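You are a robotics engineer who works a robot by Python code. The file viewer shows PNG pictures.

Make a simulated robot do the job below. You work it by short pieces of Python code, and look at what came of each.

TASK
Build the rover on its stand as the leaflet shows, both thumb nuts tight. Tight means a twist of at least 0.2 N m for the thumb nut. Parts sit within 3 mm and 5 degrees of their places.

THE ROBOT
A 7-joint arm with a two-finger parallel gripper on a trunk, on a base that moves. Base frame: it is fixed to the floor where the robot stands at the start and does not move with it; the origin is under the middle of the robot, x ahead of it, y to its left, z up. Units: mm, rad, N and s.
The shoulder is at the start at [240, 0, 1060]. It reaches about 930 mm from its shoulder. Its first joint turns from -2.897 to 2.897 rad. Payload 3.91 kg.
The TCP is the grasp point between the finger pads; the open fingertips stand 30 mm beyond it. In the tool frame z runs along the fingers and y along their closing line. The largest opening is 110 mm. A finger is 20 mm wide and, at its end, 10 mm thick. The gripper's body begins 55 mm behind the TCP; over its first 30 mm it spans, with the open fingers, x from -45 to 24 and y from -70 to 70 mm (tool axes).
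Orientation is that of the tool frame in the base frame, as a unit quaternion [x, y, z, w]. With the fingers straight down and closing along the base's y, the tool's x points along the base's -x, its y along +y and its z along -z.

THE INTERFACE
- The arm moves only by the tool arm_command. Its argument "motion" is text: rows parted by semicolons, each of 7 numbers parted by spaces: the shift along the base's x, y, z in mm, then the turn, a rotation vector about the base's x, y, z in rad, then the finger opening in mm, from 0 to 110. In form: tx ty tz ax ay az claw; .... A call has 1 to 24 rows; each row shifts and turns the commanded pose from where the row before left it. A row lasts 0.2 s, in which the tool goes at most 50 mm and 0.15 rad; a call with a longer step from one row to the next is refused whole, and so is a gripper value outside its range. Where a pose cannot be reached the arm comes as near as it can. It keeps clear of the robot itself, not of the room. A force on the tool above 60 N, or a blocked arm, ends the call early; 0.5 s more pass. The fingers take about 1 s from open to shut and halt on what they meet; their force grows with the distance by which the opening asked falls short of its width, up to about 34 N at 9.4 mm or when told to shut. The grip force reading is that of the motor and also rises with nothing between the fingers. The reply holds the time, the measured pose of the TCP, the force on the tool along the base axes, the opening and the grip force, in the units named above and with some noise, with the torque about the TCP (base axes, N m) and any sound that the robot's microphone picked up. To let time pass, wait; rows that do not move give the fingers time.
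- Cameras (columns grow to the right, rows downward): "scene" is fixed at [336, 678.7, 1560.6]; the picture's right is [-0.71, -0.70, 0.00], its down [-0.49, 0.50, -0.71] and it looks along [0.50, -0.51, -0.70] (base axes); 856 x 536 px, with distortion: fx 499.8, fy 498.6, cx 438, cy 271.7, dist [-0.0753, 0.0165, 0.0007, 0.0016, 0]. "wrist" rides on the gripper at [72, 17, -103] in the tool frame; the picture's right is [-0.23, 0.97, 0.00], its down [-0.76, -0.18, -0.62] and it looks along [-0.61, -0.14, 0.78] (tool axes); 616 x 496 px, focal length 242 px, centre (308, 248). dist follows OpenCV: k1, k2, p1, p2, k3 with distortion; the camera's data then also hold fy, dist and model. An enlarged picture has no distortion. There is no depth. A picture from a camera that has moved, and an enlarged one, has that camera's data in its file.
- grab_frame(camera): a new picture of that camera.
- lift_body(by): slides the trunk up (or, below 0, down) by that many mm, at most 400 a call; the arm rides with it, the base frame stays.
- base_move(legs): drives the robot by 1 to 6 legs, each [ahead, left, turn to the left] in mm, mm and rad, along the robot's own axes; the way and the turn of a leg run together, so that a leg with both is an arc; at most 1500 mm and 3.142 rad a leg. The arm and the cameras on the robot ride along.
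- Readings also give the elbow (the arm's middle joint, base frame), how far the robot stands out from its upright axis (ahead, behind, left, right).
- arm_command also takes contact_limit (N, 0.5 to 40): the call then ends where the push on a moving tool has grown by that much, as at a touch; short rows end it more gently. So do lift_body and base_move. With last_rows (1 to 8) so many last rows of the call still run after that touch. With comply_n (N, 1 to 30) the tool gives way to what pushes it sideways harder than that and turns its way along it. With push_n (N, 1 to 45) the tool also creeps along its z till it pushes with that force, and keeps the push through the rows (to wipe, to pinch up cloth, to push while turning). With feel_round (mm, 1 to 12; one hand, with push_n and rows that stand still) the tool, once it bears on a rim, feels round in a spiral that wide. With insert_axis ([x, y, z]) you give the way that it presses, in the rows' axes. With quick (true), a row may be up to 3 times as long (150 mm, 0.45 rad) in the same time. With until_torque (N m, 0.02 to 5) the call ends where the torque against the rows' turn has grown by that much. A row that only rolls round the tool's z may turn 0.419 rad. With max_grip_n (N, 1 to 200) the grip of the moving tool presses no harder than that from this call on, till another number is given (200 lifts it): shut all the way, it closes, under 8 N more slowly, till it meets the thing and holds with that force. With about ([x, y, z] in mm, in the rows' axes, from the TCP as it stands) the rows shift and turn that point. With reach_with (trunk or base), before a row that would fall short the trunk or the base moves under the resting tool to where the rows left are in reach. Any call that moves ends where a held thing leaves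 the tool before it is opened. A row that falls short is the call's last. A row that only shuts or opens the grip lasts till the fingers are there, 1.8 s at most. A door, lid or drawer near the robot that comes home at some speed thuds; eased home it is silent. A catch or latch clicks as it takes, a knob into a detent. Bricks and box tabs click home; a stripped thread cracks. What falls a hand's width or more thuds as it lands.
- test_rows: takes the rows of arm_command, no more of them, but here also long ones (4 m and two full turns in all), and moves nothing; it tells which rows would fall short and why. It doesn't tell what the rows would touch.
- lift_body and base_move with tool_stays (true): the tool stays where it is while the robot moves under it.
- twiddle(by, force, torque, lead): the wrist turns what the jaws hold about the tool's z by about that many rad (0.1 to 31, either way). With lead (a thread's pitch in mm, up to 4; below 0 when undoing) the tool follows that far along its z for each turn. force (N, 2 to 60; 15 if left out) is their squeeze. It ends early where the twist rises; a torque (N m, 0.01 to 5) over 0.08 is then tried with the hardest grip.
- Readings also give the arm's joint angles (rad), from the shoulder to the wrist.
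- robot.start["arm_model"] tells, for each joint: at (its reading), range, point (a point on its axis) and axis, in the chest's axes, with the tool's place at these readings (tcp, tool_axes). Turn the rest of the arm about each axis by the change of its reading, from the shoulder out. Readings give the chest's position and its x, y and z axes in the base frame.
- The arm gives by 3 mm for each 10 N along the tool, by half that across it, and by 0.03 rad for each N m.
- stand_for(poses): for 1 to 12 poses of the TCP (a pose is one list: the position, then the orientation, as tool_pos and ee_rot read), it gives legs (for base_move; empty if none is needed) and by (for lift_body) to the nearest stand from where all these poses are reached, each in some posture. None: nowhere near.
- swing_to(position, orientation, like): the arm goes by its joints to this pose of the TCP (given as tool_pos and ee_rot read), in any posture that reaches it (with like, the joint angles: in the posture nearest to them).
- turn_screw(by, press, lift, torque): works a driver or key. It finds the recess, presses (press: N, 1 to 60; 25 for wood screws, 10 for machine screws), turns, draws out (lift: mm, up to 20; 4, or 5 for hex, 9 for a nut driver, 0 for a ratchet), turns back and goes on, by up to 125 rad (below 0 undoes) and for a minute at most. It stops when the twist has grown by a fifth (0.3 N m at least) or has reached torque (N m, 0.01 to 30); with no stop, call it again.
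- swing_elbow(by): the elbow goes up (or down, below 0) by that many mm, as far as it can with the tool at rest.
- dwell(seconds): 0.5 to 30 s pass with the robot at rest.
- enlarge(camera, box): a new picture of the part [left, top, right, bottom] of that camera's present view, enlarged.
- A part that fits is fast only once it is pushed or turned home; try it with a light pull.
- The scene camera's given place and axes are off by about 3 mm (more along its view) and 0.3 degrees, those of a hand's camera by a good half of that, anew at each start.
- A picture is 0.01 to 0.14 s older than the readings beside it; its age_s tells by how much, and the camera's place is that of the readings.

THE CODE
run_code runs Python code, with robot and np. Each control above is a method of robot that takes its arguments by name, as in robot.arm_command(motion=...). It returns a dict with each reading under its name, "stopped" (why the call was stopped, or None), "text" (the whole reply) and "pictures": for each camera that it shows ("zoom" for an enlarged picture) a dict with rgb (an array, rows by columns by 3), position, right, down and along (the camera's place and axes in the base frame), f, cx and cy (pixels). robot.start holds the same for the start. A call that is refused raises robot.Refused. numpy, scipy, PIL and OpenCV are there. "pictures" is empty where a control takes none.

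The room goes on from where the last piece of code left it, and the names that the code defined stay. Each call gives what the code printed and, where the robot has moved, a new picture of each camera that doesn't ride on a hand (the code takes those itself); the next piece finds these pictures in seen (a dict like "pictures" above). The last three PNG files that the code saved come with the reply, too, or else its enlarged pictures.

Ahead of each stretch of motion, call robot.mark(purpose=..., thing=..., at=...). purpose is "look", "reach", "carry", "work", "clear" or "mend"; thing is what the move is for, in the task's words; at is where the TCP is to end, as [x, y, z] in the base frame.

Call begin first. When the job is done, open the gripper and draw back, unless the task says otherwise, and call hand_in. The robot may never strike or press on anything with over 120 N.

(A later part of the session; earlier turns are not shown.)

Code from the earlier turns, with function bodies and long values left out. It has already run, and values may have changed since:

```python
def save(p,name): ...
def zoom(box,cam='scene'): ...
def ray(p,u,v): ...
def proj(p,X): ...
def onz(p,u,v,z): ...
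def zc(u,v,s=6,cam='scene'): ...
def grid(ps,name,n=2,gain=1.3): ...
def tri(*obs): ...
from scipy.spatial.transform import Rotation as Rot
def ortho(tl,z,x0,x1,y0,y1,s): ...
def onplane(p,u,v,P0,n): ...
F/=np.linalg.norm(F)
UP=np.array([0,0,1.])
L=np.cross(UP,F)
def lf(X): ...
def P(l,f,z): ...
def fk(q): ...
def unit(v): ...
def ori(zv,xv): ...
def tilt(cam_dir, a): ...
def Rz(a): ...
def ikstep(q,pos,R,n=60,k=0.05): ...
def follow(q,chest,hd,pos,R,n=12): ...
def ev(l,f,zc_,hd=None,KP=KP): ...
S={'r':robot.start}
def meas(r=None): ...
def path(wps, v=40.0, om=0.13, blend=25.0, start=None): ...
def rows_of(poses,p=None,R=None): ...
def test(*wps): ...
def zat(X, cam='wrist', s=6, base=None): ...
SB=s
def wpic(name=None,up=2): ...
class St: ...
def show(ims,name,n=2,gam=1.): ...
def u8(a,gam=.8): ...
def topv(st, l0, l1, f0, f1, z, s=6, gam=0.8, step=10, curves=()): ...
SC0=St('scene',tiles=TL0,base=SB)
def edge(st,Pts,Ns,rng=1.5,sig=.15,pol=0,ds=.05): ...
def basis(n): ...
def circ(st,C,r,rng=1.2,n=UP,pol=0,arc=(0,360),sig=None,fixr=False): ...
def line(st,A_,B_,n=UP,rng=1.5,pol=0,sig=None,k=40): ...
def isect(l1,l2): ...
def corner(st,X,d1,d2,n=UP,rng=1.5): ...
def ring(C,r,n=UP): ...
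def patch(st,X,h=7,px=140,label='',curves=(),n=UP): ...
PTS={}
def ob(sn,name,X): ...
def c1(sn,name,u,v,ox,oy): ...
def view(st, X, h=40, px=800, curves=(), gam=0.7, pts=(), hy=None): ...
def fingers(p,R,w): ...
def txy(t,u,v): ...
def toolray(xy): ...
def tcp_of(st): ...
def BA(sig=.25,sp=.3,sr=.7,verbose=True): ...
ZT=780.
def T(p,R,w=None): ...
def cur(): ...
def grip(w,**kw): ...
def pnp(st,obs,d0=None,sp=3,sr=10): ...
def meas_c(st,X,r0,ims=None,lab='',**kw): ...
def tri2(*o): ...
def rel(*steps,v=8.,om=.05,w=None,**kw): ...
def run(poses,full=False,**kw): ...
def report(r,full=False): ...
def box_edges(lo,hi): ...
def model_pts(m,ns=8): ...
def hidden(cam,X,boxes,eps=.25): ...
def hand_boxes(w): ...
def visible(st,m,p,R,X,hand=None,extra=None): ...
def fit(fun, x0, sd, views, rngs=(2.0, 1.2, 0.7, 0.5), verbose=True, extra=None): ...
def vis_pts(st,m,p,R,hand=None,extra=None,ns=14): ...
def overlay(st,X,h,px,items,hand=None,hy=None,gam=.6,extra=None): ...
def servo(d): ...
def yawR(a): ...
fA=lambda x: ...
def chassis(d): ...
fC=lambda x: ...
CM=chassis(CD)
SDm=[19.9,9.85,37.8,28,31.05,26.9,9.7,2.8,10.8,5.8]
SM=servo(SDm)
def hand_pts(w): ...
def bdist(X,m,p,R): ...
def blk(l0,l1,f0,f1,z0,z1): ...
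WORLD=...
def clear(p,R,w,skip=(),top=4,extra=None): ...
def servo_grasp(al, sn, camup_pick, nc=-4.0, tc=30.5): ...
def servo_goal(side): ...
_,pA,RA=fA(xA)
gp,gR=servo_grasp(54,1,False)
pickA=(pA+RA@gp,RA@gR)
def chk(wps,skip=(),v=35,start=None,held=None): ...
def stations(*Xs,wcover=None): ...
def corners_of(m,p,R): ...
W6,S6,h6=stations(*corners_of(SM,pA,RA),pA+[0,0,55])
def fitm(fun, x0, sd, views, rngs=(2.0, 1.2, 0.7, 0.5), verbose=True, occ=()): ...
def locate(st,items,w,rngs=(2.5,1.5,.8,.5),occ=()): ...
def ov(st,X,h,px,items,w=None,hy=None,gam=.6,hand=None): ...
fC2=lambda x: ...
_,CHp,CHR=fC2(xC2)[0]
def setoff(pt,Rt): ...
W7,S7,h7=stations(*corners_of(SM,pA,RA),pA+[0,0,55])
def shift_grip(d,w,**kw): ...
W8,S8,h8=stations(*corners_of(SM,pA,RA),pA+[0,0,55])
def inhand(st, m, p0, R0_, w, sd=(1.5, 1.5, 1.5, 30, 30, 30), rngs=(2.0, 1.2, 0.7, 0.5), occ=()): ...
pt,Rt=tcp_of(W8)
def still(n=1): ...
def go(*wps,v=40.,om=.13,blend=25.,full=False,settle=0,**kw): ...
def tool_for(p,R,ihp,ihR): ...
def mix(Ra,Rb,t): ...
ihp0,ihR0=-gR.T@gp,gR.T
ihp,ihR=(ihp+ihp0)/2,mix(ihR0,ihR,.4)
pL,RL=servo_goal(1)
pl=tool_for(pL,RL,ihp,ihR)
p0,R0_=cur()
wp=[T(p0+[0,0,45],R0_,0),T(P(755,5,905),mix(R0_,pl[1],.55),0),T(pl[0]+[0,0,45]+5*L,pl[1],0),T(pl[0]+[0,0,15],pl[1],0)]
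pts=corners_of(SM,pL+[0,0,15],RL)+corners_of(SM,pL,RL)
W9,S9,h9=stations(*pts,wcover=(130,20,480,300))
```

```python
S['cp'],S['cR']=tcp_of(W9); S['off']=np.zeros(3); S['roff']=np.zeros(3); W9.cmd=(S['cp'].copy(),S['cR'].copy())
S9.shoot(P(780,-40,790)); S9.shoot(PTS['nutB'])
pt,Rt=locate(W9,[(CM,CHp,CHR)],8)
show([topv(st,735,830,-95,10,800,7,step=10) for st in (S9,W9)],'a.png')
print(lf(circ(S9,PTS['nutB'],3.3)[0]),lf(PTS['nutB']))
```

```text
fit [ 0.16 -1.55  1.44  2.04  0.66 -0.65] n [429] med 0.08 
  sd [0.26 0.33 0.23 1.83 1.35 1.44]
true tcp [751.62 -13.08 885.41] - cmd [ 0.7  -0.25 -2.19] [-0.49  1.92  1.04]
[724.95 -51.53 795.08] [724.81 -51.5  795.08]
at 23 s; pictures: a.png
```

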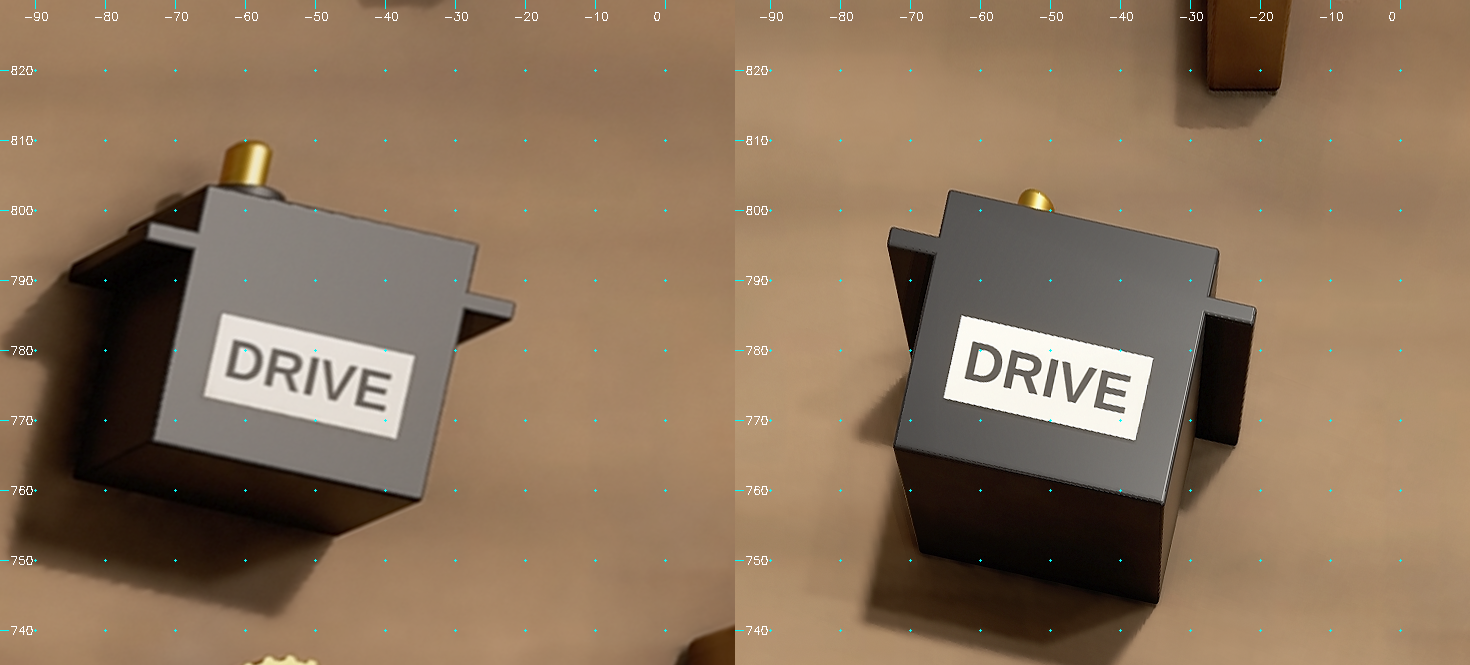

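```python
def servo2(lab):
    m=servo(SDm); a,t0,t1=lab; m['seg']=[]
    for y in (9.9,-9.9): m['seg']+=[((-a,y,t0),(a,y,t0)),((-a,y,t1),(a,y,t1)),((a,y,t0),(a,y,t1)),((-a,y,t0),(-a,y,t1))]
    return m
def lying(l,f,a,sn=1):
    t=np.cos(a)*L-np.sin(a)*F; y=sn*UP; return P(l,f,ZT+9.95),np.column_stack([np.cross(y,t),y,t])
fun=lambda x:[(servo2(x[3:]),*lying(*x[:3]))]
x=fitm(fun,[762.4,-53.5,-.21,14,8,20],[1,1,.03,1,1,1],[(S9,None),(W9,(0,0,8))],rngs=(1.5,1,.6,.5))
SM=servo2(x[3:]); SM['_X']=model_pts(SM)[0]; pA,RA=lying(*x[:3])
show([ov(st,pA+RA@[0,0,20],40,800,[(SM,pA,RA)],hy=35) for st in (S9,W9)],'a.png')
gp=np.array([0,30.,15.]); gR=ori([0,-1,0],np.array([0,0,-1.]))
pickA=(pA+RA@gp,RA@gR); pL,RL=servo_goal(1); placeA=(pL+RL@gp,RL@gR)
WORLD['servoA']=(SM,pA,RA)
print(lf(pickA[0]),clear(*pickA,50),clear(*placeA,48))
setoff(pt,Rt); S['off']=P(.4,-.3,-1.2); S['roff']=np.zeros(3)
wp=[T(pickA[0]+[0,0,45],pickA[1],50),T(pickA[0]+[0,0,16],pickA[1],50)]
chk(wp,start=(S['cp'],S['cR'],8)); test(*wp,T(*pickA,50),T(placeA[0]+[0,0,40],placeA[1],40),T(*placeA,40))
S['w']=8.
robot.mark(purpose='mend',thing='servo',at=list(pickA[0]))
go(*wp,v=20,blend=8,settle=2)
W10,S10,h10=stations(*corners_of(SM,pA,RA),pA+RA@[0,0,50])
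pt,Rt=locate(W10,[(SM,pA,RA)],50); print('in servo frame',RA.T@(pt-pA),'want',gp)
show([ov(W10,pA+RA@[0,0,20],45,800,[(SM,pA,RA)],50,hy=36),view(S10,pA+[0,0,30],50,800,fingers(pt,Rt,50),hy=40)],'a.png')
```

```text
fit [762.41 -53.3   -0.22  14.03   8.05  20.12] n [137, 188] med 0.13 
  sd [0.1  0.11 0.   0.11 0.15 0.17]
[777.06 -50.07 819.95] [(2.5, 'servoA', [-10.0, -25.0, 21.0]), (9.5, 'table', [-10.0, 25.0, 30.0]), (25.9, 'nutB', [10.0, -25.0, 26.0]), (30.7, 'chassis', [11.0, -41.0, 8.0])] [(0.3, 'chassis', [-10.0, 24.0, 30.0]), (13.6, 'stand', [-10.0, 24.0, 30.0]), (33.1, 'tabs', [-10.0, -34.0, 30.0]), (37.6, 'table', [-10.0, 24.0, 30.0])]
min clearance (6.2, 'servoA', [-10.0, -25.0, 30.0], [777.0, -50.0, 837.0])
every row is in reach
t 25.1 lf [779.39 -49.55 833.7 ] err lf [ 2.73  0.22 -3.45] rerr [ 1.99  0.15 -1.28] 
 F(lf) [-0.68  0.38  0.  ] T [-0.01 -0.01  0.03] w 50.2 g 0.3 q [0.129, 1.717, -1.789, 1.513, -1.408, 1.361, -1.941] 
  {'mean force': [-0.07, -0.1, -0.76]} 
cam tcp - cmd [ 1.81  0.68 -2.93] [1.92 0.87 2.38]
fit [ 0.36  0.27 -0.21 -0.28  0.1   0.25] n [153] med 0.08 
  sd [0.38 0.39 0.59 2.3  2.31 2.3 ]
true tcp [778.73 -49.38 834.58] - cmd [ 2.06  0.39 -2.57] [2.13 0.58 2.24]
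in servo frame [-0.32 44.63 16.77] want [ 0. 30. 15.]
at 25 s; pictures: scene, a.png
```

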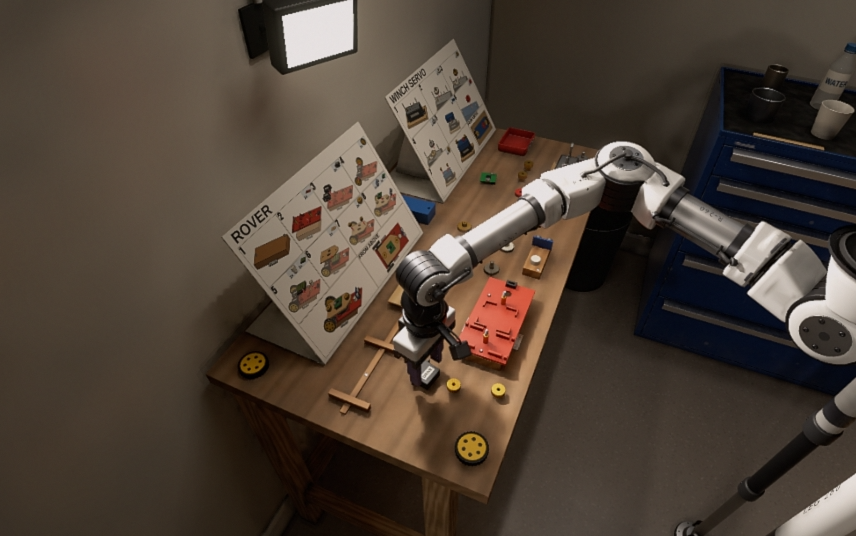

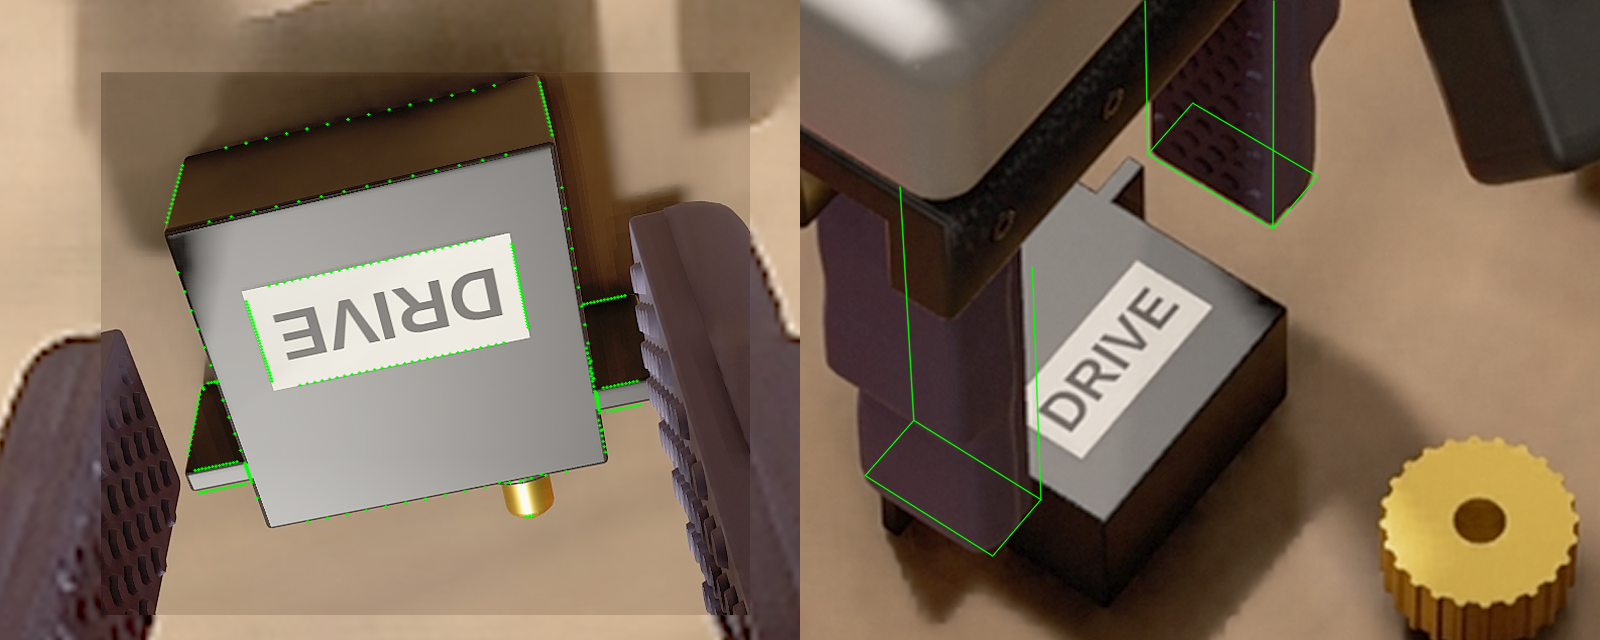

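```python
setoff(pt,Rt)
go(T(pickA[0]+[0,0,7],pickA[1],50),T(*pickA,50),v=8,om=.05,blend=3)
grip(0,max_grip_n=16)
W11=St('wrist').around(corners_of(SM,pA,RA)+[pA+RA@[0,0,50]],m=14)
ih1=inhand(W11,SM,-gR.T@gp,gR.T,40)
robot.mark(purpose='carry',thing='servo',at=list(placeA[0]))
rel([0,0,8],v=8,settle=2)
W12=St('wrist').around(corners_of(SM,pA+[0,0,8],RA)+[pA+RA@[0,0,50]],m=14)
ih2=inhand(W12,SM,-gR.T@gp,gR.T,40)
ims=[]
for st,ih in ((W11,ih1),(W12,ih2)):
    pt,Rt=tcp_of(st); ims.append(ov(st,pt+Rt@[0,0,22],40,800,[(SM,pt+Rt@ih1[0],Rt@ih1[1])],40,hy=36))
show(ims,'a.png')
```

```text
t 26.2 lf [774.16 -50.18 820.9 ] err lf [-0.84  0.29 -1.62] rerr [ 4.27 -1.27  0.97] 
 F(lf) [-0.02 -0.22 -0.8 ] T [-0.01 -0.03  0.03] w 50.2 g 0.1 q [0.131, 1.7, -1.806, 1.529, -1.428, 1.34, -1.927] 
  {} 
t 27.6 lf [774.16 -50.18 820.9 ] err lf [-0.84  0.29 -1.62] rerr [ 6.27 -1.12  0.97] 
 F(lf) [ 0.17 -0.15  0.6 ] T [ 0.04 -0.    0.02] w 39.0 g 16.6 q [0.131, 1.7, -1.805, 1.529, -1.428, 1.34, -1.927] 
  {'mean force': [-0.09, -0.17, -0.04]} 
fit [ -2.04   0.07  -0.22 -12.8   10.59  -2.5 ] n [113] med 0.06 
  sd [ 0.35  0.15  0.6  14.79 10.71  9.63]
t 28.6 lf [775.26 -49.97 827.1 ] err lf [ 0.26  0.5  -3.42] rerr [ 4.27 -1.27  0.97] 
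 F(lf) [-0.78  0.34 -0.8 ] T [-0.05  0.04 -0.01] w 39.0 g 16.5 q [0.133, 1.71, -1.796, 1.531, -1.419, 1.351, -1.929] 
  {'mean force': [-0.01, -0.15, -0.29]} 
fit [ -2.07   0.08  -0.18 -11.28  12.05  -1.28] n [108] med 0.05 
  sd [ 0.35  0.16  0.61 17.55 12.7  12.86]
at 29 s; pictures: scene, a.png
```

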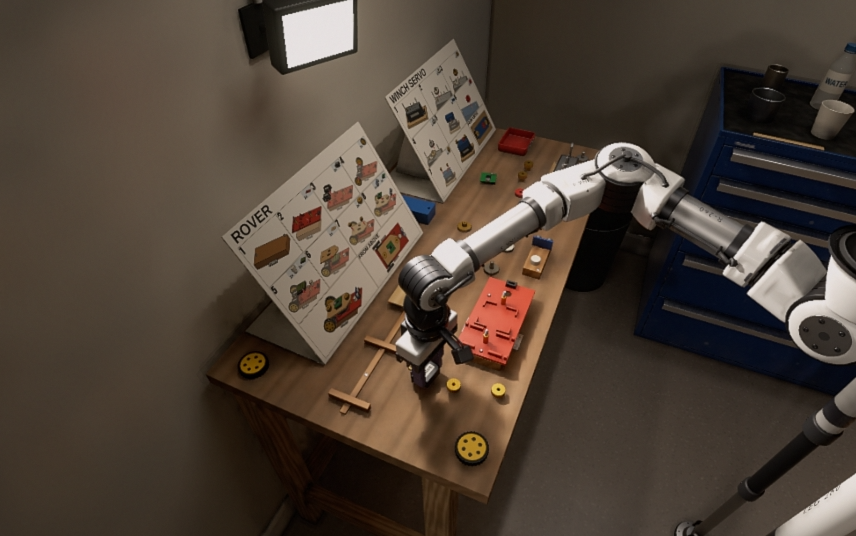

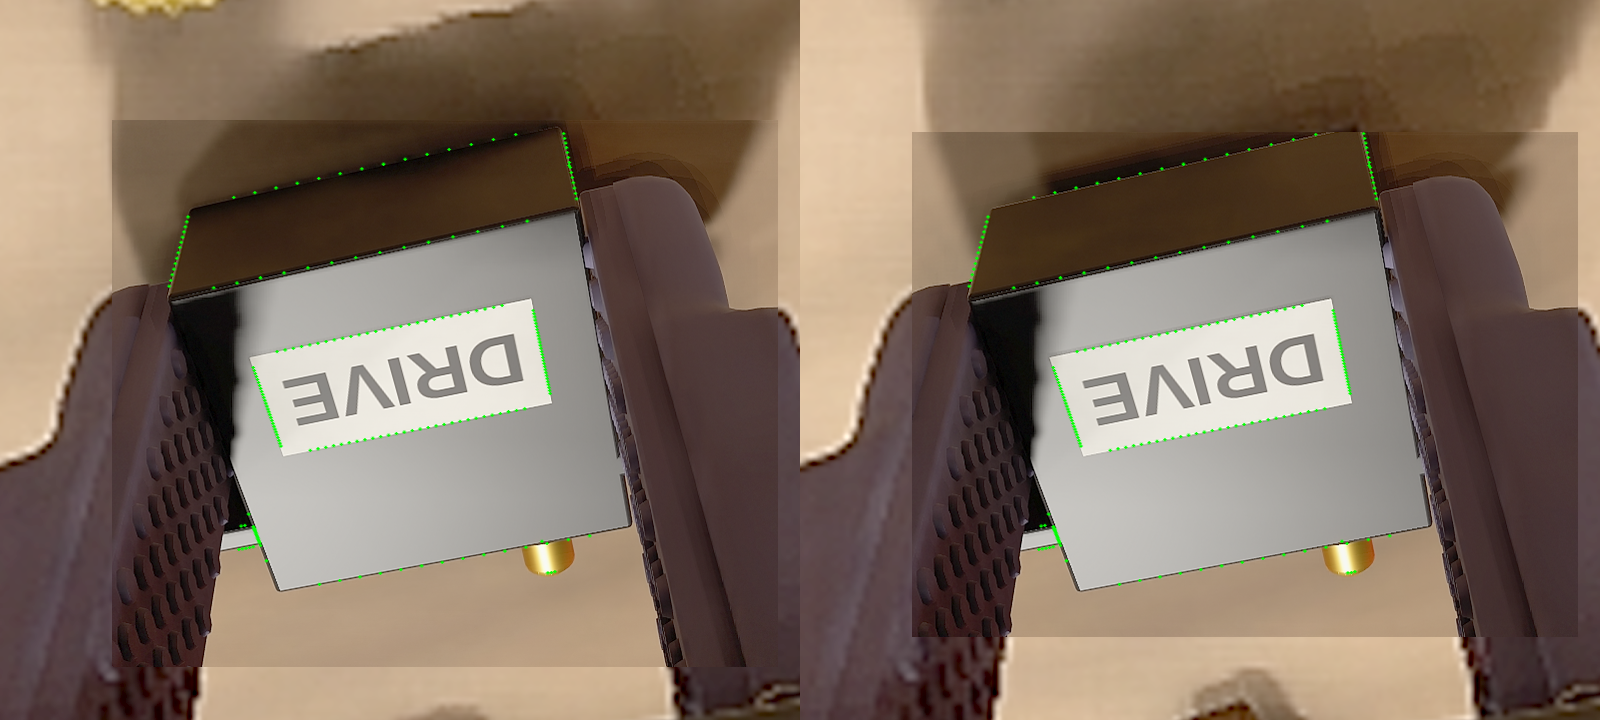

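```python
def approach(wps,final,v=30,blend=15,vs=6,om=.13,**kw):
    a=path(wps,v,om,blend); b=path(final,vs,.05,2.,start=a[-1]); return run(a+b,**kw)
del WORLD['servoA']
ihp=(ih1[0]+ih2[0])/2; ihR=mix(gR.T,ih2[1],.4)
pl=tool_for(pL,RL,ihp,ihR)
S['off']=P(0,0,-1.5); S['roff']=np.array([3.,-.5,1])/1000
p0,R0_=cur()
wp=[T(p0+[0,0,40],R0_,0),T(pl[0]+[0,0,34]+10*L-15*F,pl[1],0),T(pl[0]+[0,0,26],pl[1],0)]
approach(wp,[T(pl[0]+[0,0,13],pl[1],0)],v=25,blend=12)
pts=corners_of(SM,pL+[0,0,15],RL)+corners_of(SM,pL,RL)
W13,S13,h13=stations(*pts,wcover=(130,20,480,300)); wpic('w.png')
def align(W,Sc,hand,m,ihp,ihR,w,static,sd_ih=(.5,.5,.7,12,12,12),rngs=(2.,1.2,.7,.5)):
    # joint fit: wrist camera pose + part in hand, from wrist and scene pictures
    def fun(x):
        W.d=x[:6].copy(); pt,Rt=tcp_of(W)
        return [(m,pt+Rt@(ihp+x[6:9]),Rt@Rot.from_rotvec(x[9:12]/1000).as_matrix()@ihR)]+static
    x=fitm(fun,np.zeros(12),[1.2]*3+[2.5]*3+list(sd_ih),[(W,(0,0,w))]+([(Sc,hand)] if Sc else []),rngs)
    it=fun(x); pt,Rt=tcp_of(W); print('true tcp - cmd',lf(pt-W.cmd[0]),1000*Rot.from_matrix(Rt@W.cmd[1].T).as_rotvec()); return it,(pt,Rt,w)
it,h=align(W13,S13,h13,SM,ihp,ihR,40,[(CM,CHp,CHR)])
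def miss(it,p,R,c=np.zeros(3)):
    d=(it[1]+it[2]@c)-(p+R@c); a=Rot.from_matrix(it[2]@R.T).as_rotvec(); print('part - goal (l,f,z)',lf(d),'rot (l,f,z) mrad',lf(a)*1000); return d,a
d,a=miss(it[0],pL,RL,np.array([0,0,29.5]))
show([ov(W13,pL+RL@[0,0,15]+[0,0,10],48,850,it,40,hy=42),ov(S13,pL+RL@[0,0,15]+[0,0,10],48,850,it,hand=h,hy=42)],'a.png')
```

```text
t 31.5 lf [728.31  51.43 859.9 ] err lf [ 1.92  1.11 -2.54] rerr [ 4.98 -2.62  0.34] 
 F(lf) [-0.57  0.1  -0.4 ] T [ 0.   -0.01  0.  ] w 39.0 g 16.1 q [0.442, 1.775, -1.73, 1.796, -1.414, 1.374, -2.182] 
  {} 
cam tcp - cmd [-0.3   0.13 -1.56] [ 3.15 -2.48  2.4 ]
fit [ 0.28  0.16  1.56 -0.47  0.18 -0.24 -0.21 -0.01  0.32 -1.79  2.79 -0.1 ] n [930, 613] med 0.13 
  sd [0.22 0.29 0.17 1.77 1.24 0.92 0.13 0.15 0.26 8.77 7.04 5.51]
true tcp - cmd [ 0.89  0.1  -2.64] [ 3.2  -2.94  2.7 ]
part - goal (l,f,z) [ 1.17  0.11 11.5 ] rot (l,f,z) mrad [ 1.11 -0.42  1.79]
at 32 s; pictures: scene, w.png, a.png
```

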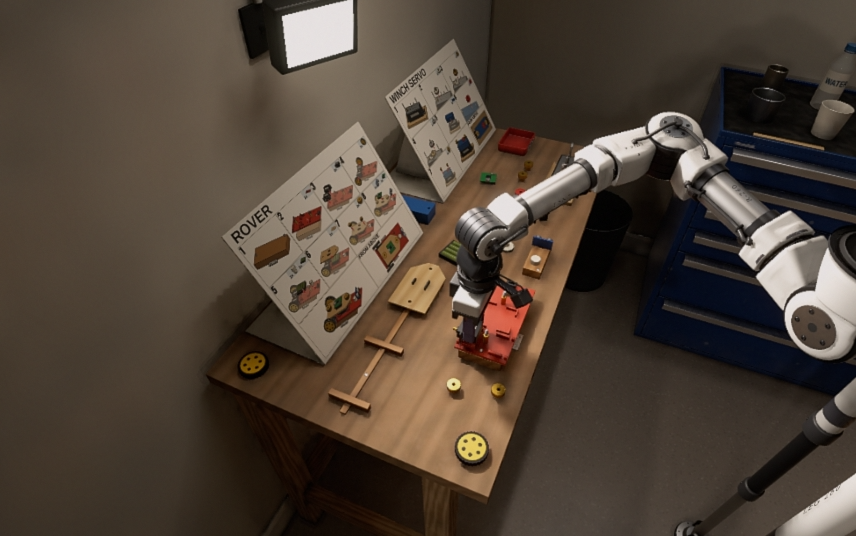

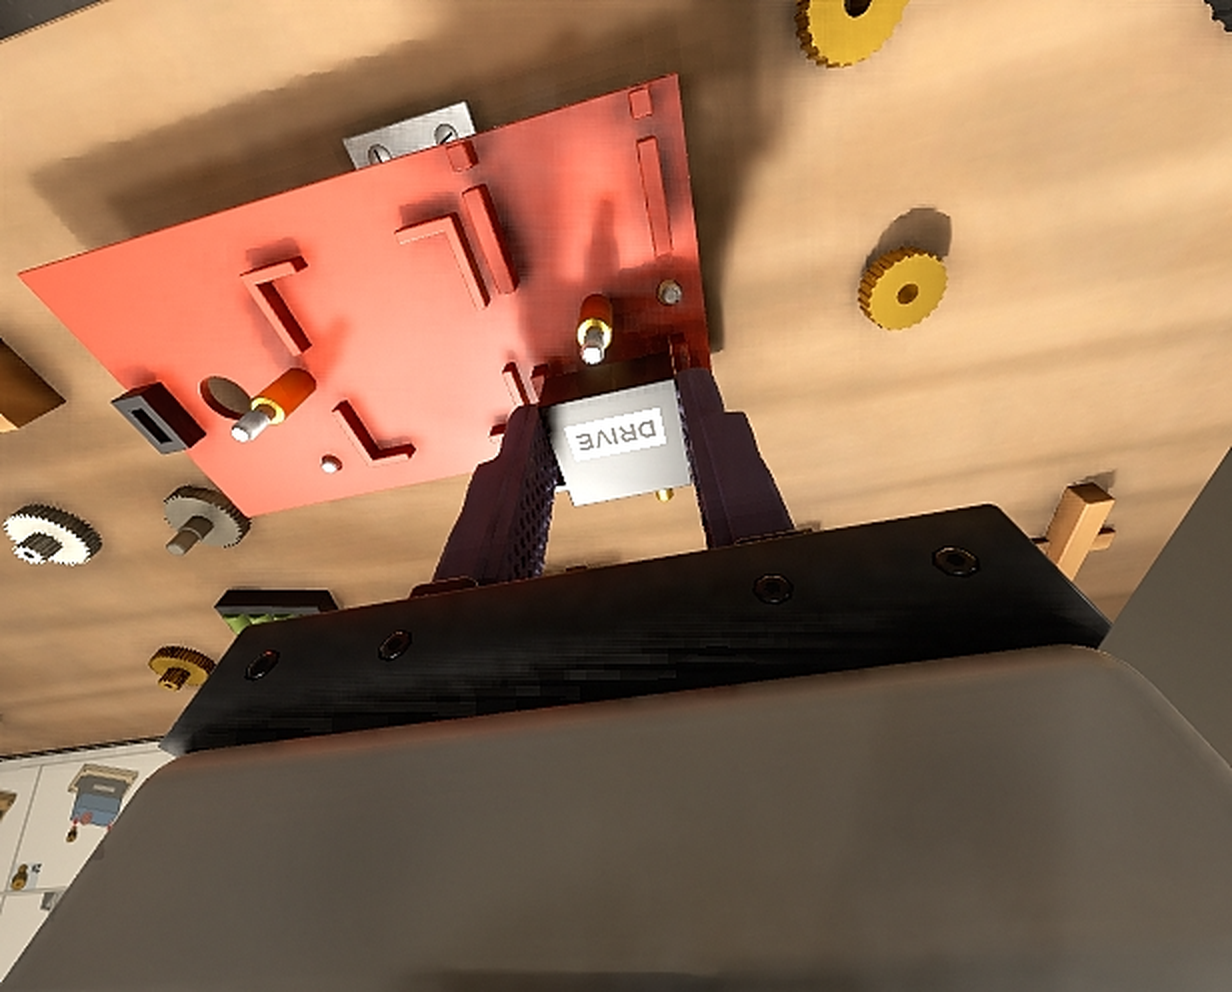

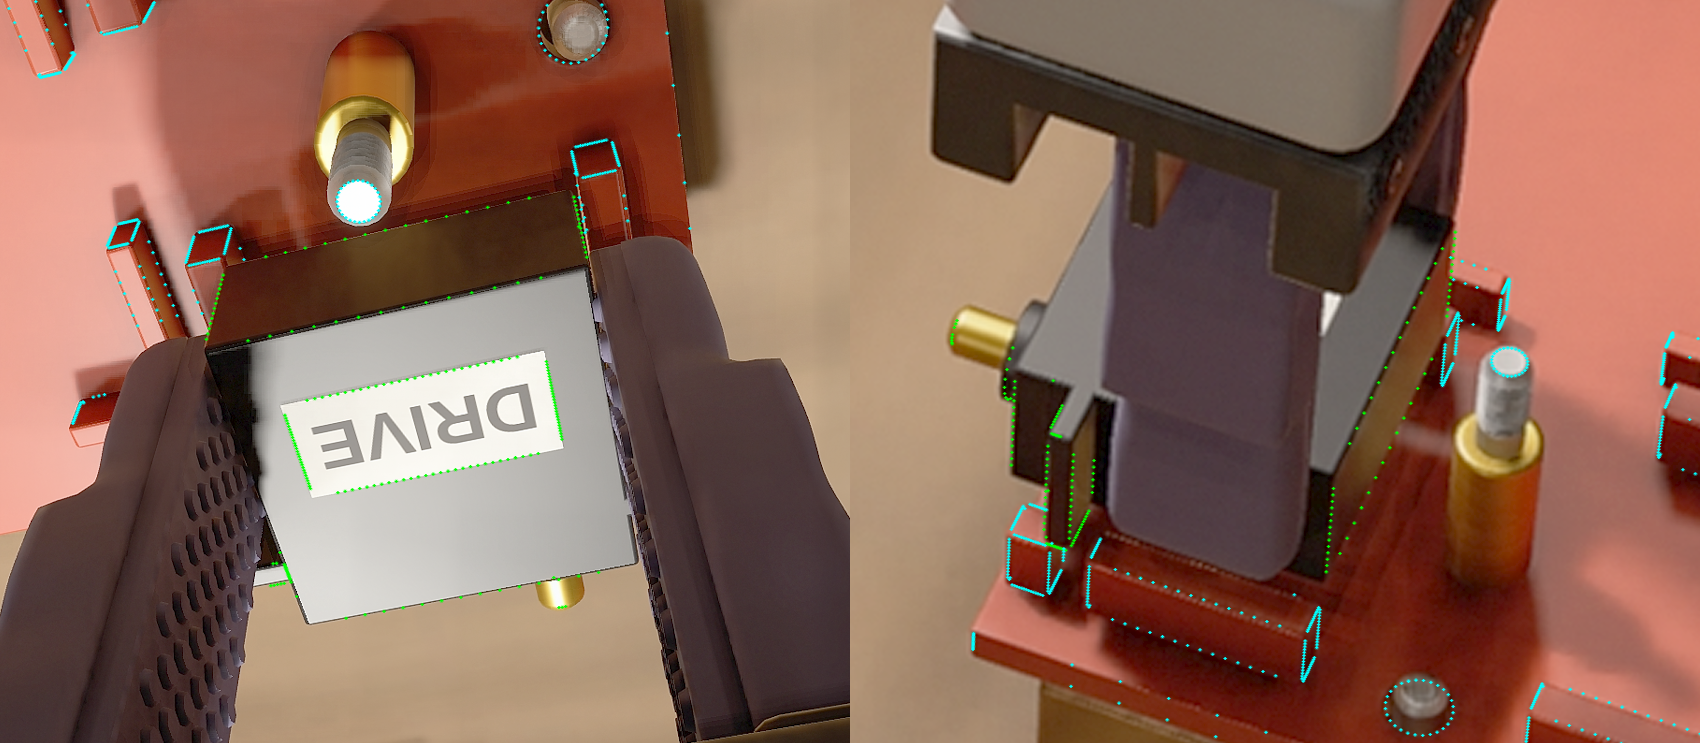

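```python
r=rel(P(-.9,-.1,-.7),P(0,0,-2),P(0,0,-11),v=3,contact_limit=5)
W14,S14,h14=stations(*pts,wcover=(220,100,400,280))
it,h=align(W14,S14,h14,SM,ihp,ihR,40,[(CM,CHp,CHR)])
d,a=miss(it[0],pL,RL,np.array([0,0,29.5]))
show([ov(W14,pL+RL@[0,0,15]+[0,0,10],48,850,it,40,hy=42),ov(S14,pL+RL@[0,0,15]+[0,0,10],48,850,it,hand=h,hy=42)],'a.png')
```

```text
t 33.7 lf [726.84  51.08 848.9 ] err lf [ 1.35  0.86 -1.5 ] rerr [ 4.98 -2.62  0.34] 
 F(lf) [0.94 0.9  0.4 ] T [ 0.02 -0.02  0.01] w 39.0 g 16.2 q [0.438, 1.761, -1.747, 1.801, -1.431, 1.36, -2.175] 
  {'stopped in row 7': "the force on the tool changed by as much as was asked; the commanded pose now lies on the row's line, as far along as the tool got"} stopped in row 7: the force on the tool changed by as much as was asked; the commanded pose now lies on the row's line, as far along as the tool got
cam tcp - cmd [ 1.11  0.93 -0.86] [ 2.39 -4.74  2.45]
fit [ 1.14 -1.12  0.47  0.35 -1.05  0.95 -0.06 -0.04  0.11 -3.07  5.15 -3.56] n [663, 548] med 0.10 
  sd [0.22 0.29 0.18 1.9  1.34 0.96 0.14 0.14 0.27 8.96 7.48 5.8 ]
true tcp - cmd [ 0.75 -0.19 -1.97] [ 2.13 -4.43  1.04]
part - goal (l,f,z) [ 0.01 -0.29  0.29] rot (l,f,z) mrad [ 0.85 -1.79  3.59]
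at 34 s; pictures: scene, a.png
```

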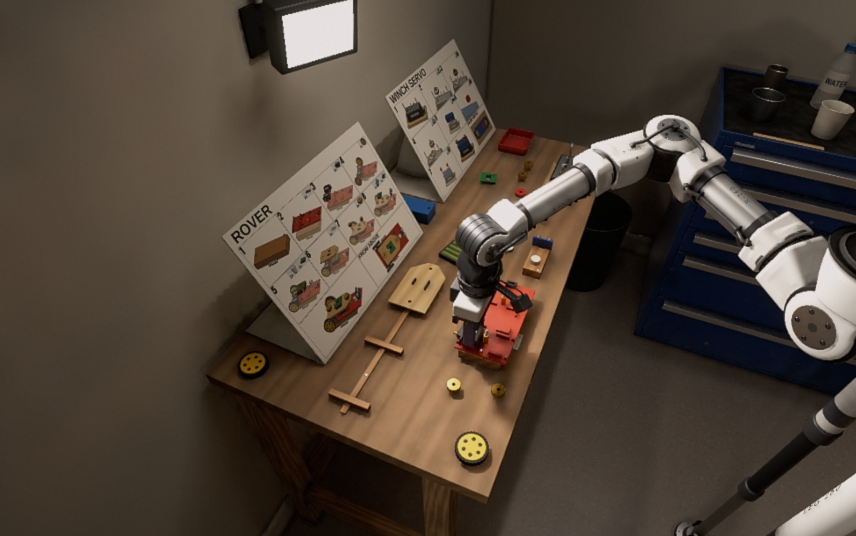

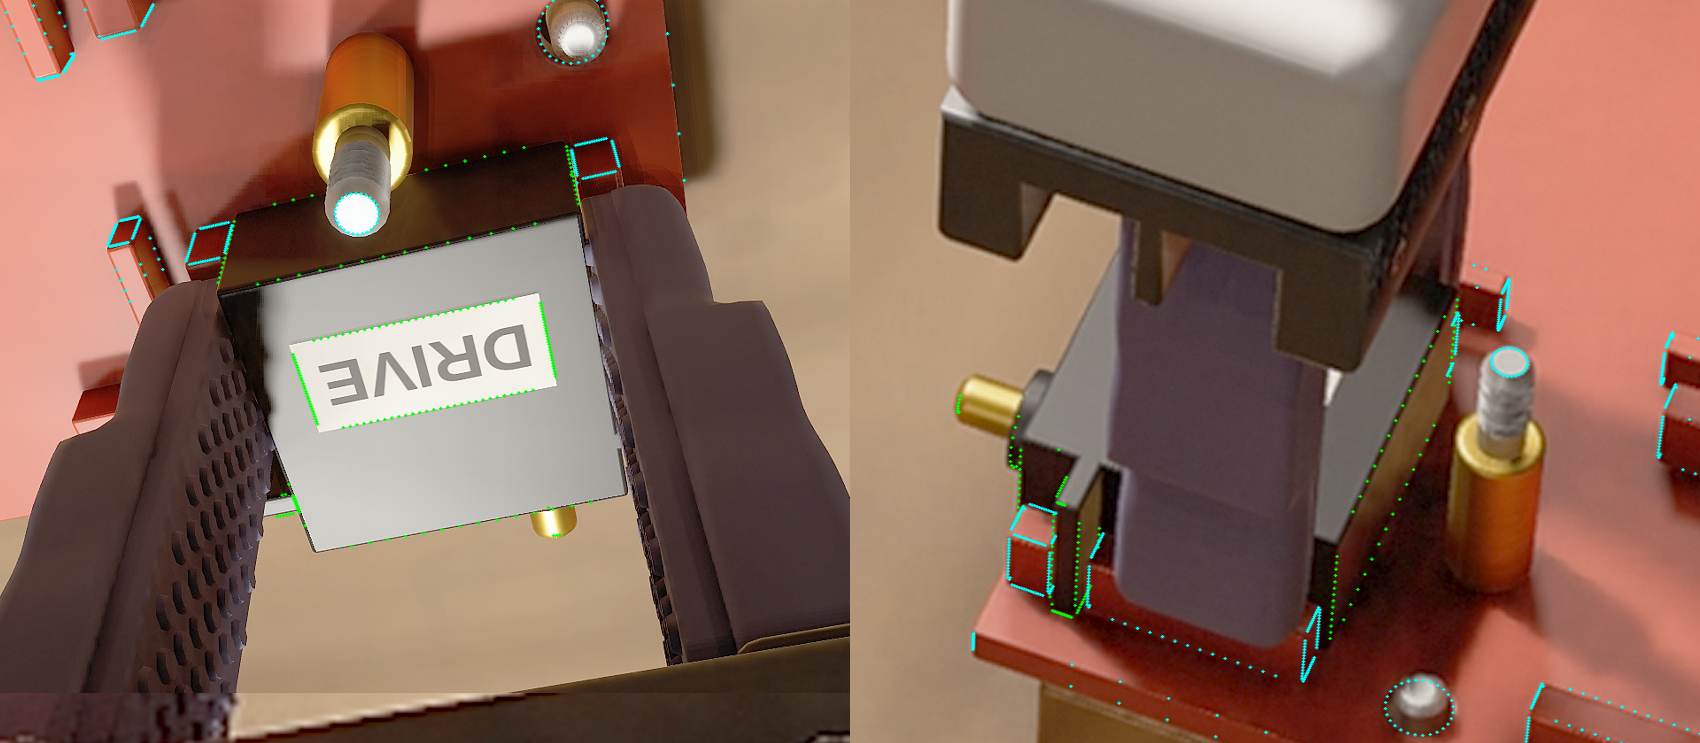

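```python
SAp,SAR=it[0][1],it[0][2]; WORLD['servoL']=(SM,SAp,SAR)
setoff(h[0],h[1])
SB1=St('scene',base=SB).around([P(650,470,780),P(780,470,780),P(650,640,850),P(780,640,850)])
show([topv(SC0,640,780,470,680,818,4,step=20),topv(SC0,640,780,470,680,780,4,step=20),topv(SC0,640,780,520,730,788,4,step=20),topv(SC0,640,780,520,730,830,4,step=20)],'a.png')
```

```text
at 34 s; pictures: a.png
```

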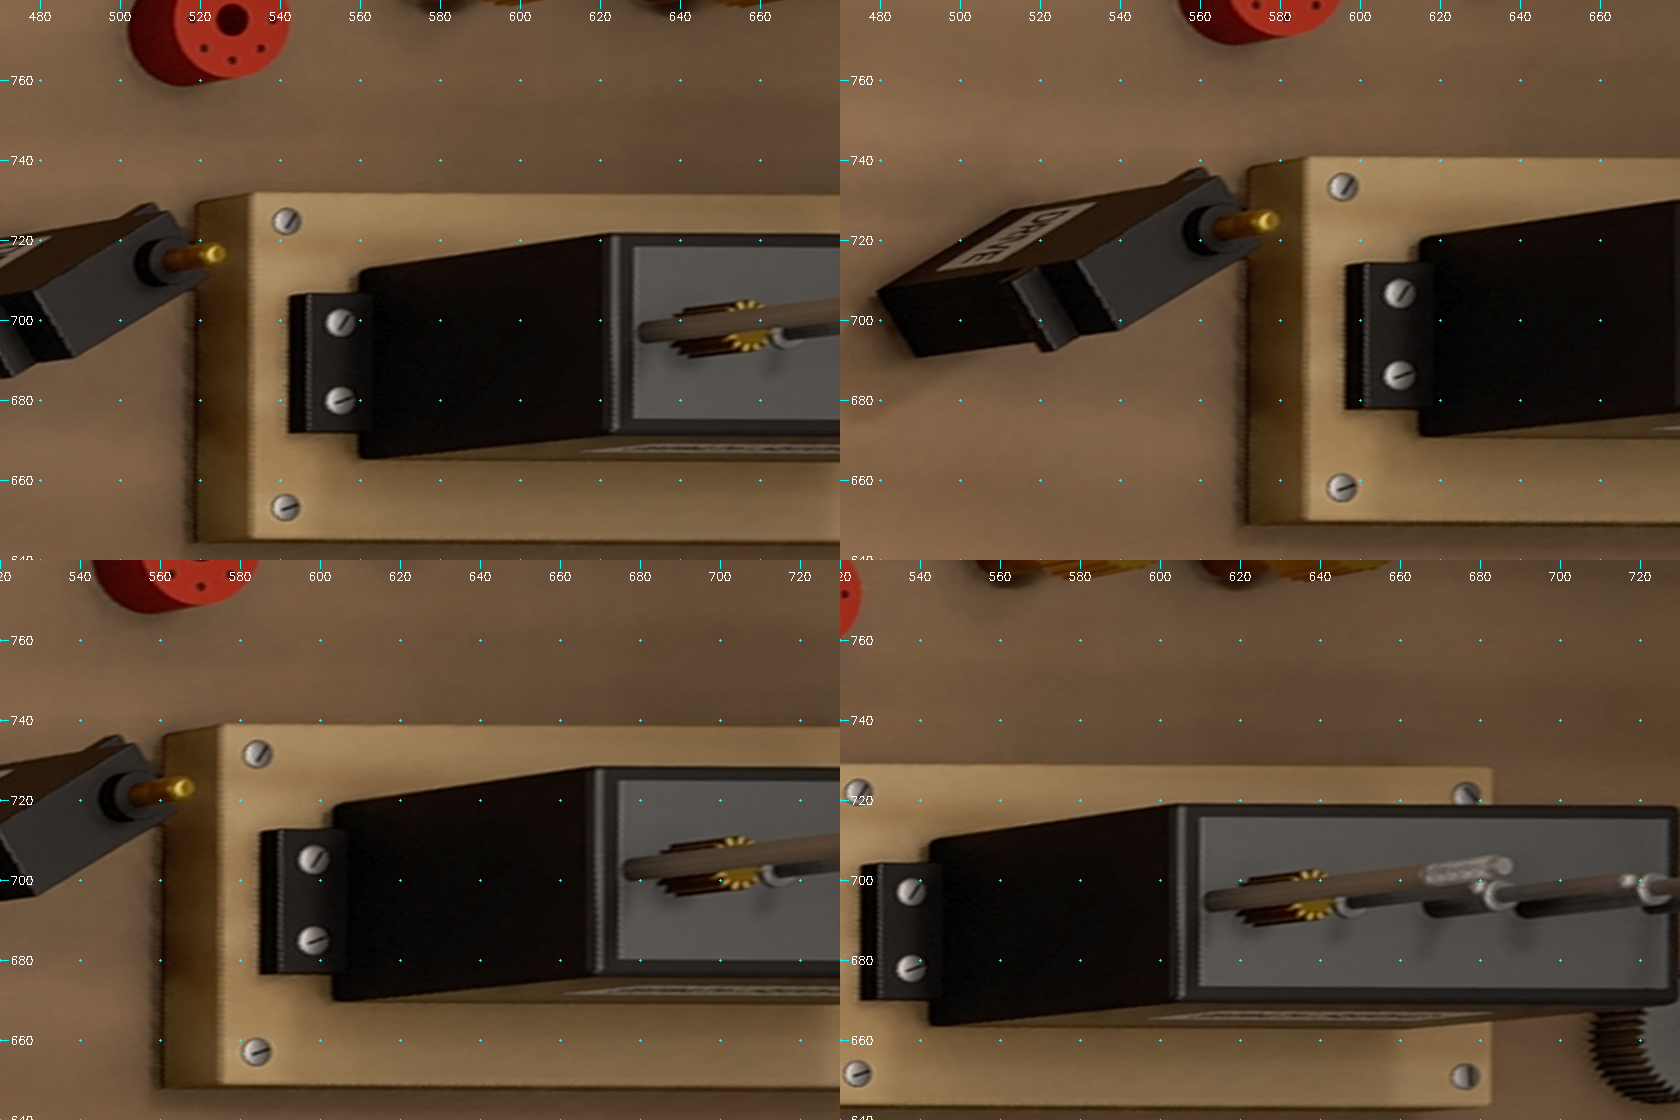

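```python
fB=lambda x:[(SM,P(x[0],x[1],ZT),yawR(x[2]))]
xB=fitm(fB,[709.6,501.3,.55],[1.5,1.5,.05],[(SC0,None)],rngs=(2,1.2,.8,.6)); _,pB,RB=fB(xB)[0]
show([ov(SC0,pB+[0,0,22],45,800,[(SM,pB,RB)],hy=40,gam=.5)],'a.png',1)
WORLD['wbase']=blk(649,739,571,745,780,792); WORLD['wbody']=blk(668,720,598,730,780,836); WORLD['wstud']=blk(688,702,603,730,836,910); WORLD['horn']=blk(770,805,562,596,780,792)
WORLD['servoB']=(SM,pB,RB)
pR,RR=servo_goal(-1)
for al,nc,tc in [(50,-.3,17.),(55,-1.,17.9),(58,-1.6,18.4)]:
    gp,gR=servo_grasp(al,-1,True,nc,tc); pickB=(pB+RB@gp,RB@gR); placeB=(pR+RR@gp,RR@gR)
    print(al,gp,clear(*pickB,50,top=5),'\n  ',clear(*placeB,48,skip=['servoB']))
gp,gR=servo_grasp(55,-1,True,-1.,17.9); pickB=(pB+RB@gp,RB@gR); placeB=(pR+RR@gp,RR@gR)
p0,R0_=cur()
test(T(p0+[0,0,55],R0_,50),T(P(690,330,920),mix(R0_,pickB[1],.6),50),T(pickB[0]+[0,0,60],pickB[1],50),T(*pickB,50),T(pickB[0]+[0,0,80],pickB[1],40),T(P(680,300,920),mix(pickB[1],placeB[1],.5),40),T(placeB[0]+[0,0,60],placeB[1],40),T(*placeB,40))
print(Rot.from_matrix(pickB[1]@R0_.T).as_rotvec(),Rot.from_matrix(placeB[1]@pickB[1].T).as_rotvec())
```

```text
fit [709.1  500.39   0.54] n [204] med 0.18 
  sd [0.1  0.17 0.  ]
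50 [  0.   -28.79  29.01] [(-5.8, 'wbody', [-18.0, 71.0, -55.0]), (1.1, 'servoB', [10.0, -25.0, 16.0]), (1.4, 'table', [-10.0, 25.0, 30.0]), (6.0, 'wstud', [8.0, 71.0, -62.0]), (17.6, 'wbase', [-13.0, 41.0, -4.0])] 
   [(-0.5, 'chassis', [10.0, 24.0, 30.0]), (12.7, 'stand', [10.0, 24.0, 30.0]), (25.6, 'servoL', [-10.0, 24.0, 30.0]), (32.2, 'tabs', [10.0, -34.0, 30.0])]
55 [  0.   -29.02  27.33] [(-6.2, 'wbody', [-16.0, 71.0, -55.0]), (1.2, 'servoB', [10.0, -25.0, 16.0]), (1.2, 'table', [-10.0, 25.0, 30.0]), (6.0, 'wstud', [15.0, 71.0, -62.0]), (10.0, 'wbase', [-45.0, 51.0, -55.0])] 
   [(-1.2, 'chassis', [10.0, 24.0, 30.0]), (12.1, 'stand', [10.0, 24.0, 30.0]), (25.4, 'servoL', [-10.0, 24.0, 30.0]), (31.6, 'tabs', [10.0, -34.0, 30.0])]
58 [  0.   -28.88  26.24] [(-6.2, 'wbody', [-11.0, 71.0, -57.0]), (1.2, 'table', [-10.0, 25.0, 30.0]), (1.3, 'servoB', [10.0, -25.0, 16.0]), (5.2, 'wbase', [-45.0, 49.0, -55.0]), (6.0, 'wstud', [8.0, 71.0, -55.0])] 
   [(-1.3, 'chassis', [10.0, -24.0, 30.0]), (11.5, 'stand', [10.0, 24.0, 30.0]), (25.3, 'servoL', [-10.0, 24.0, 30.0]), (31.0, 'tabs', [10.0, -34.0, 30.0])]
every row is in reach
[ 1.03  0.75 -2.34] [-1.6  -1.18  1.91]
at 34 s; pictures: scene, a.png
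```

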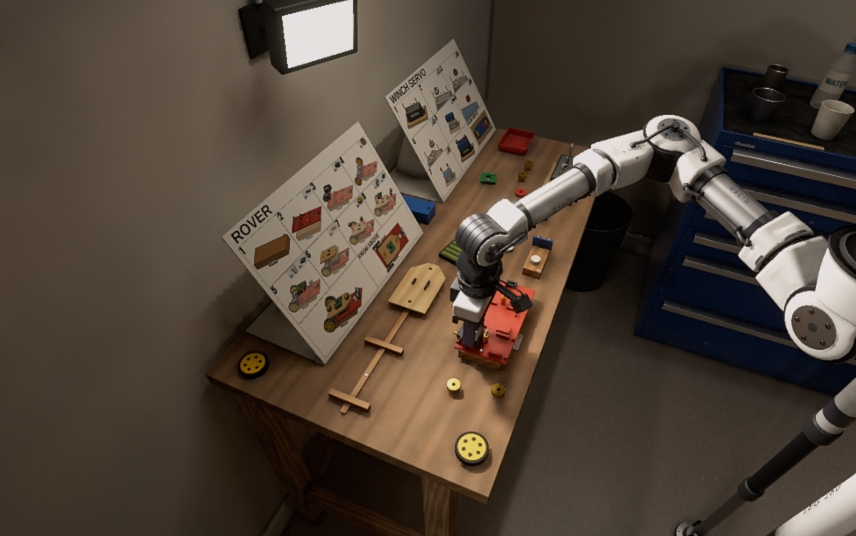

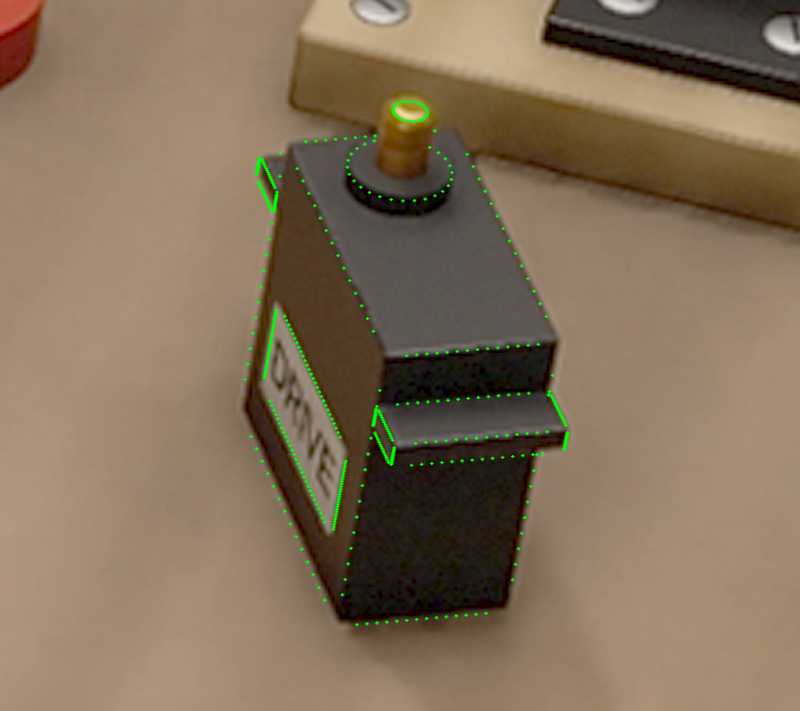

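```python
wm=lambda x:{'box':[((x[0],x[1],780),(745,x[2],x[3])),((x[4],x[5],x[3]),(730,x[6],x[7]))]}
xw=fitm(lambda x:[(wm(x),np.zeros(3),yawR(0))],[571.5,649,738.5,791,600,669,717.5,833],[2]*8,[(SC0,None)],rngs=(3,2,1,.6))
show([ov(SC0,P(694,620,815),70,900,[(wm(xw),np.zeros(3),yawR(0))],hy=70,gam=.5)],'a.png',1)
WORLD['wbody']=blk(xw[5]-.5,xw[6]+.5,xw[4]-1,730,780,xw[7]+1)
for al,nc,tc in [(30,2.1,11.),(35,1.2,12.4),(38,.6,13.2),(40,.3,13.7),(45,-.2,15)]:
    gp,gR=servo_grasp(al,-1,True,nc,tc); pickB=(pB+RB@gp,RB@gR); placeB=(pR+RR@gp,RR@gR)
    print(al,gp,clear(*pickB,50,top=5),'\n  ',clear(*placeB,48,skip=['servoB']))
```

```text
fit [570.89 648.34 738.09 790.76 602.37 668.71 718.74 831.04] n [97] med 0.15 
  sd [0.45 0.23 0.29 0.45 0.79 0.17 0.22 0.57]
30 [  0.   -25.33  32.23] [(0.6, 'table', [-10.0, 25.0, 30.0]), (0.8, 'servoB', [13.0, -25.0, 8.0]), (5.4, 'wbody', [-45.0, 71.0, -55.0]), (6.0, 'wstud', [-6.0, 71.0, -80.0]), (19.9, 'wbase', [-13.0, 41.0, 8.0])] 
   [(1.8, 'chassis', [10.0, 24.0, 30.0]), (15.1, 'stand', [10.0, 24.0, 30.0]), (26.3, 'servoL', [-10.0, 24.0, 30.0]), (34.6, 'tabs', [10.0, -34.0, 30.0])]
35 [  0.   -26.19  31.53] [(0.5, 'table', [-10.0, 25.0, 30.0]), (1.4, 'servoB', [10.0, -25.0, 11.0]), (1.5, 'wbody', [-40.0, 71.0, -55.0]), (6.0, 'wstud', [3.0, 71.0, -83.0]), (19.6, 'wbase', [-13.0, 41.0, 6.0])] 
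   [(0.9, 'chassis', [10.0, 24.0, 30.0]), (14.2, 'stand', [10.0, 24.0, 30.0]), (25.7, 'servoL', [-10.0, 24.0, 30.0]), (33.7, 'tabs', [10.0, -34.0, 30.0])]
38 [  0.   -26.56  30.99] [(-0.3, 'wbody', [-38.0, 71.0, -55.0]), (0.5, 'table', [-10.0, 25.0, 30.0]), (1.1, 'servoB', [10.0, -25.0, 13.0]), (6.0, 'wstud', [8.0, 71.0, -83.0]), (19.4, 'wbase', [-13.0, 41.0, 6.0])] 
   [(0.3, 'chassis', [10.0, 24.0, 30.0]), (13.6, 'stand', [10.0, 24.0, 30.0]), (25.3, 'servoL', [-10.0, 24.0, 30.0]), (33.1, 'tabs', [10.0, -34.0, 30.0])]
40 [  0.   -26.86  30.57] [(-1.0, 'wbody', [-35.0, 71.0, -55.0]), (0.5, 'table', [-10.0, 25.0, 30.0]), (1.0, 'servoB', [10.0, -25.0, 13.0]), (6.0, 'wstud', [8.0, 71.0, -78.0]), (19.2, 'wbase', [-13.0, 41.0, 3.0])] 
   [(-0.0, 'chassis', [10.0, 24.0, 30.0]), (13.3, 'stand', [10.0, 24.0, 30.0]), (25.2, 'servoL', [-10.0, 24.0, 30.0]), (32.8, 'tabs', [10.0, -34.0, 30.0])]
45 [  0.   -27.73  29.5 ] [(-3.4, 'wbody', [-28.0, 71.0, -55.0]), (0.5, 'table', [-10.0, 25.0, 30.0]), (1.1, 'servoB', [10.0, 25.0, 13.0]), (6.0, 'wstud', [-2.0, 71.0, -60.0]), (18.4, 'wbase', [-13.0, 41.0, 1.0])] 
   [(-0.5, 'chassis', [10.0, 24.0, 30.0]), (12.8, 'stand', [10.0, 24.0, 30.0]), (24.9, 'servoL', [-10.0, 24.0, 30.0]), (32.3, 'tabs', [10.0, -34.0, 30.0])]
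at 34 s; pictures: a.png
```

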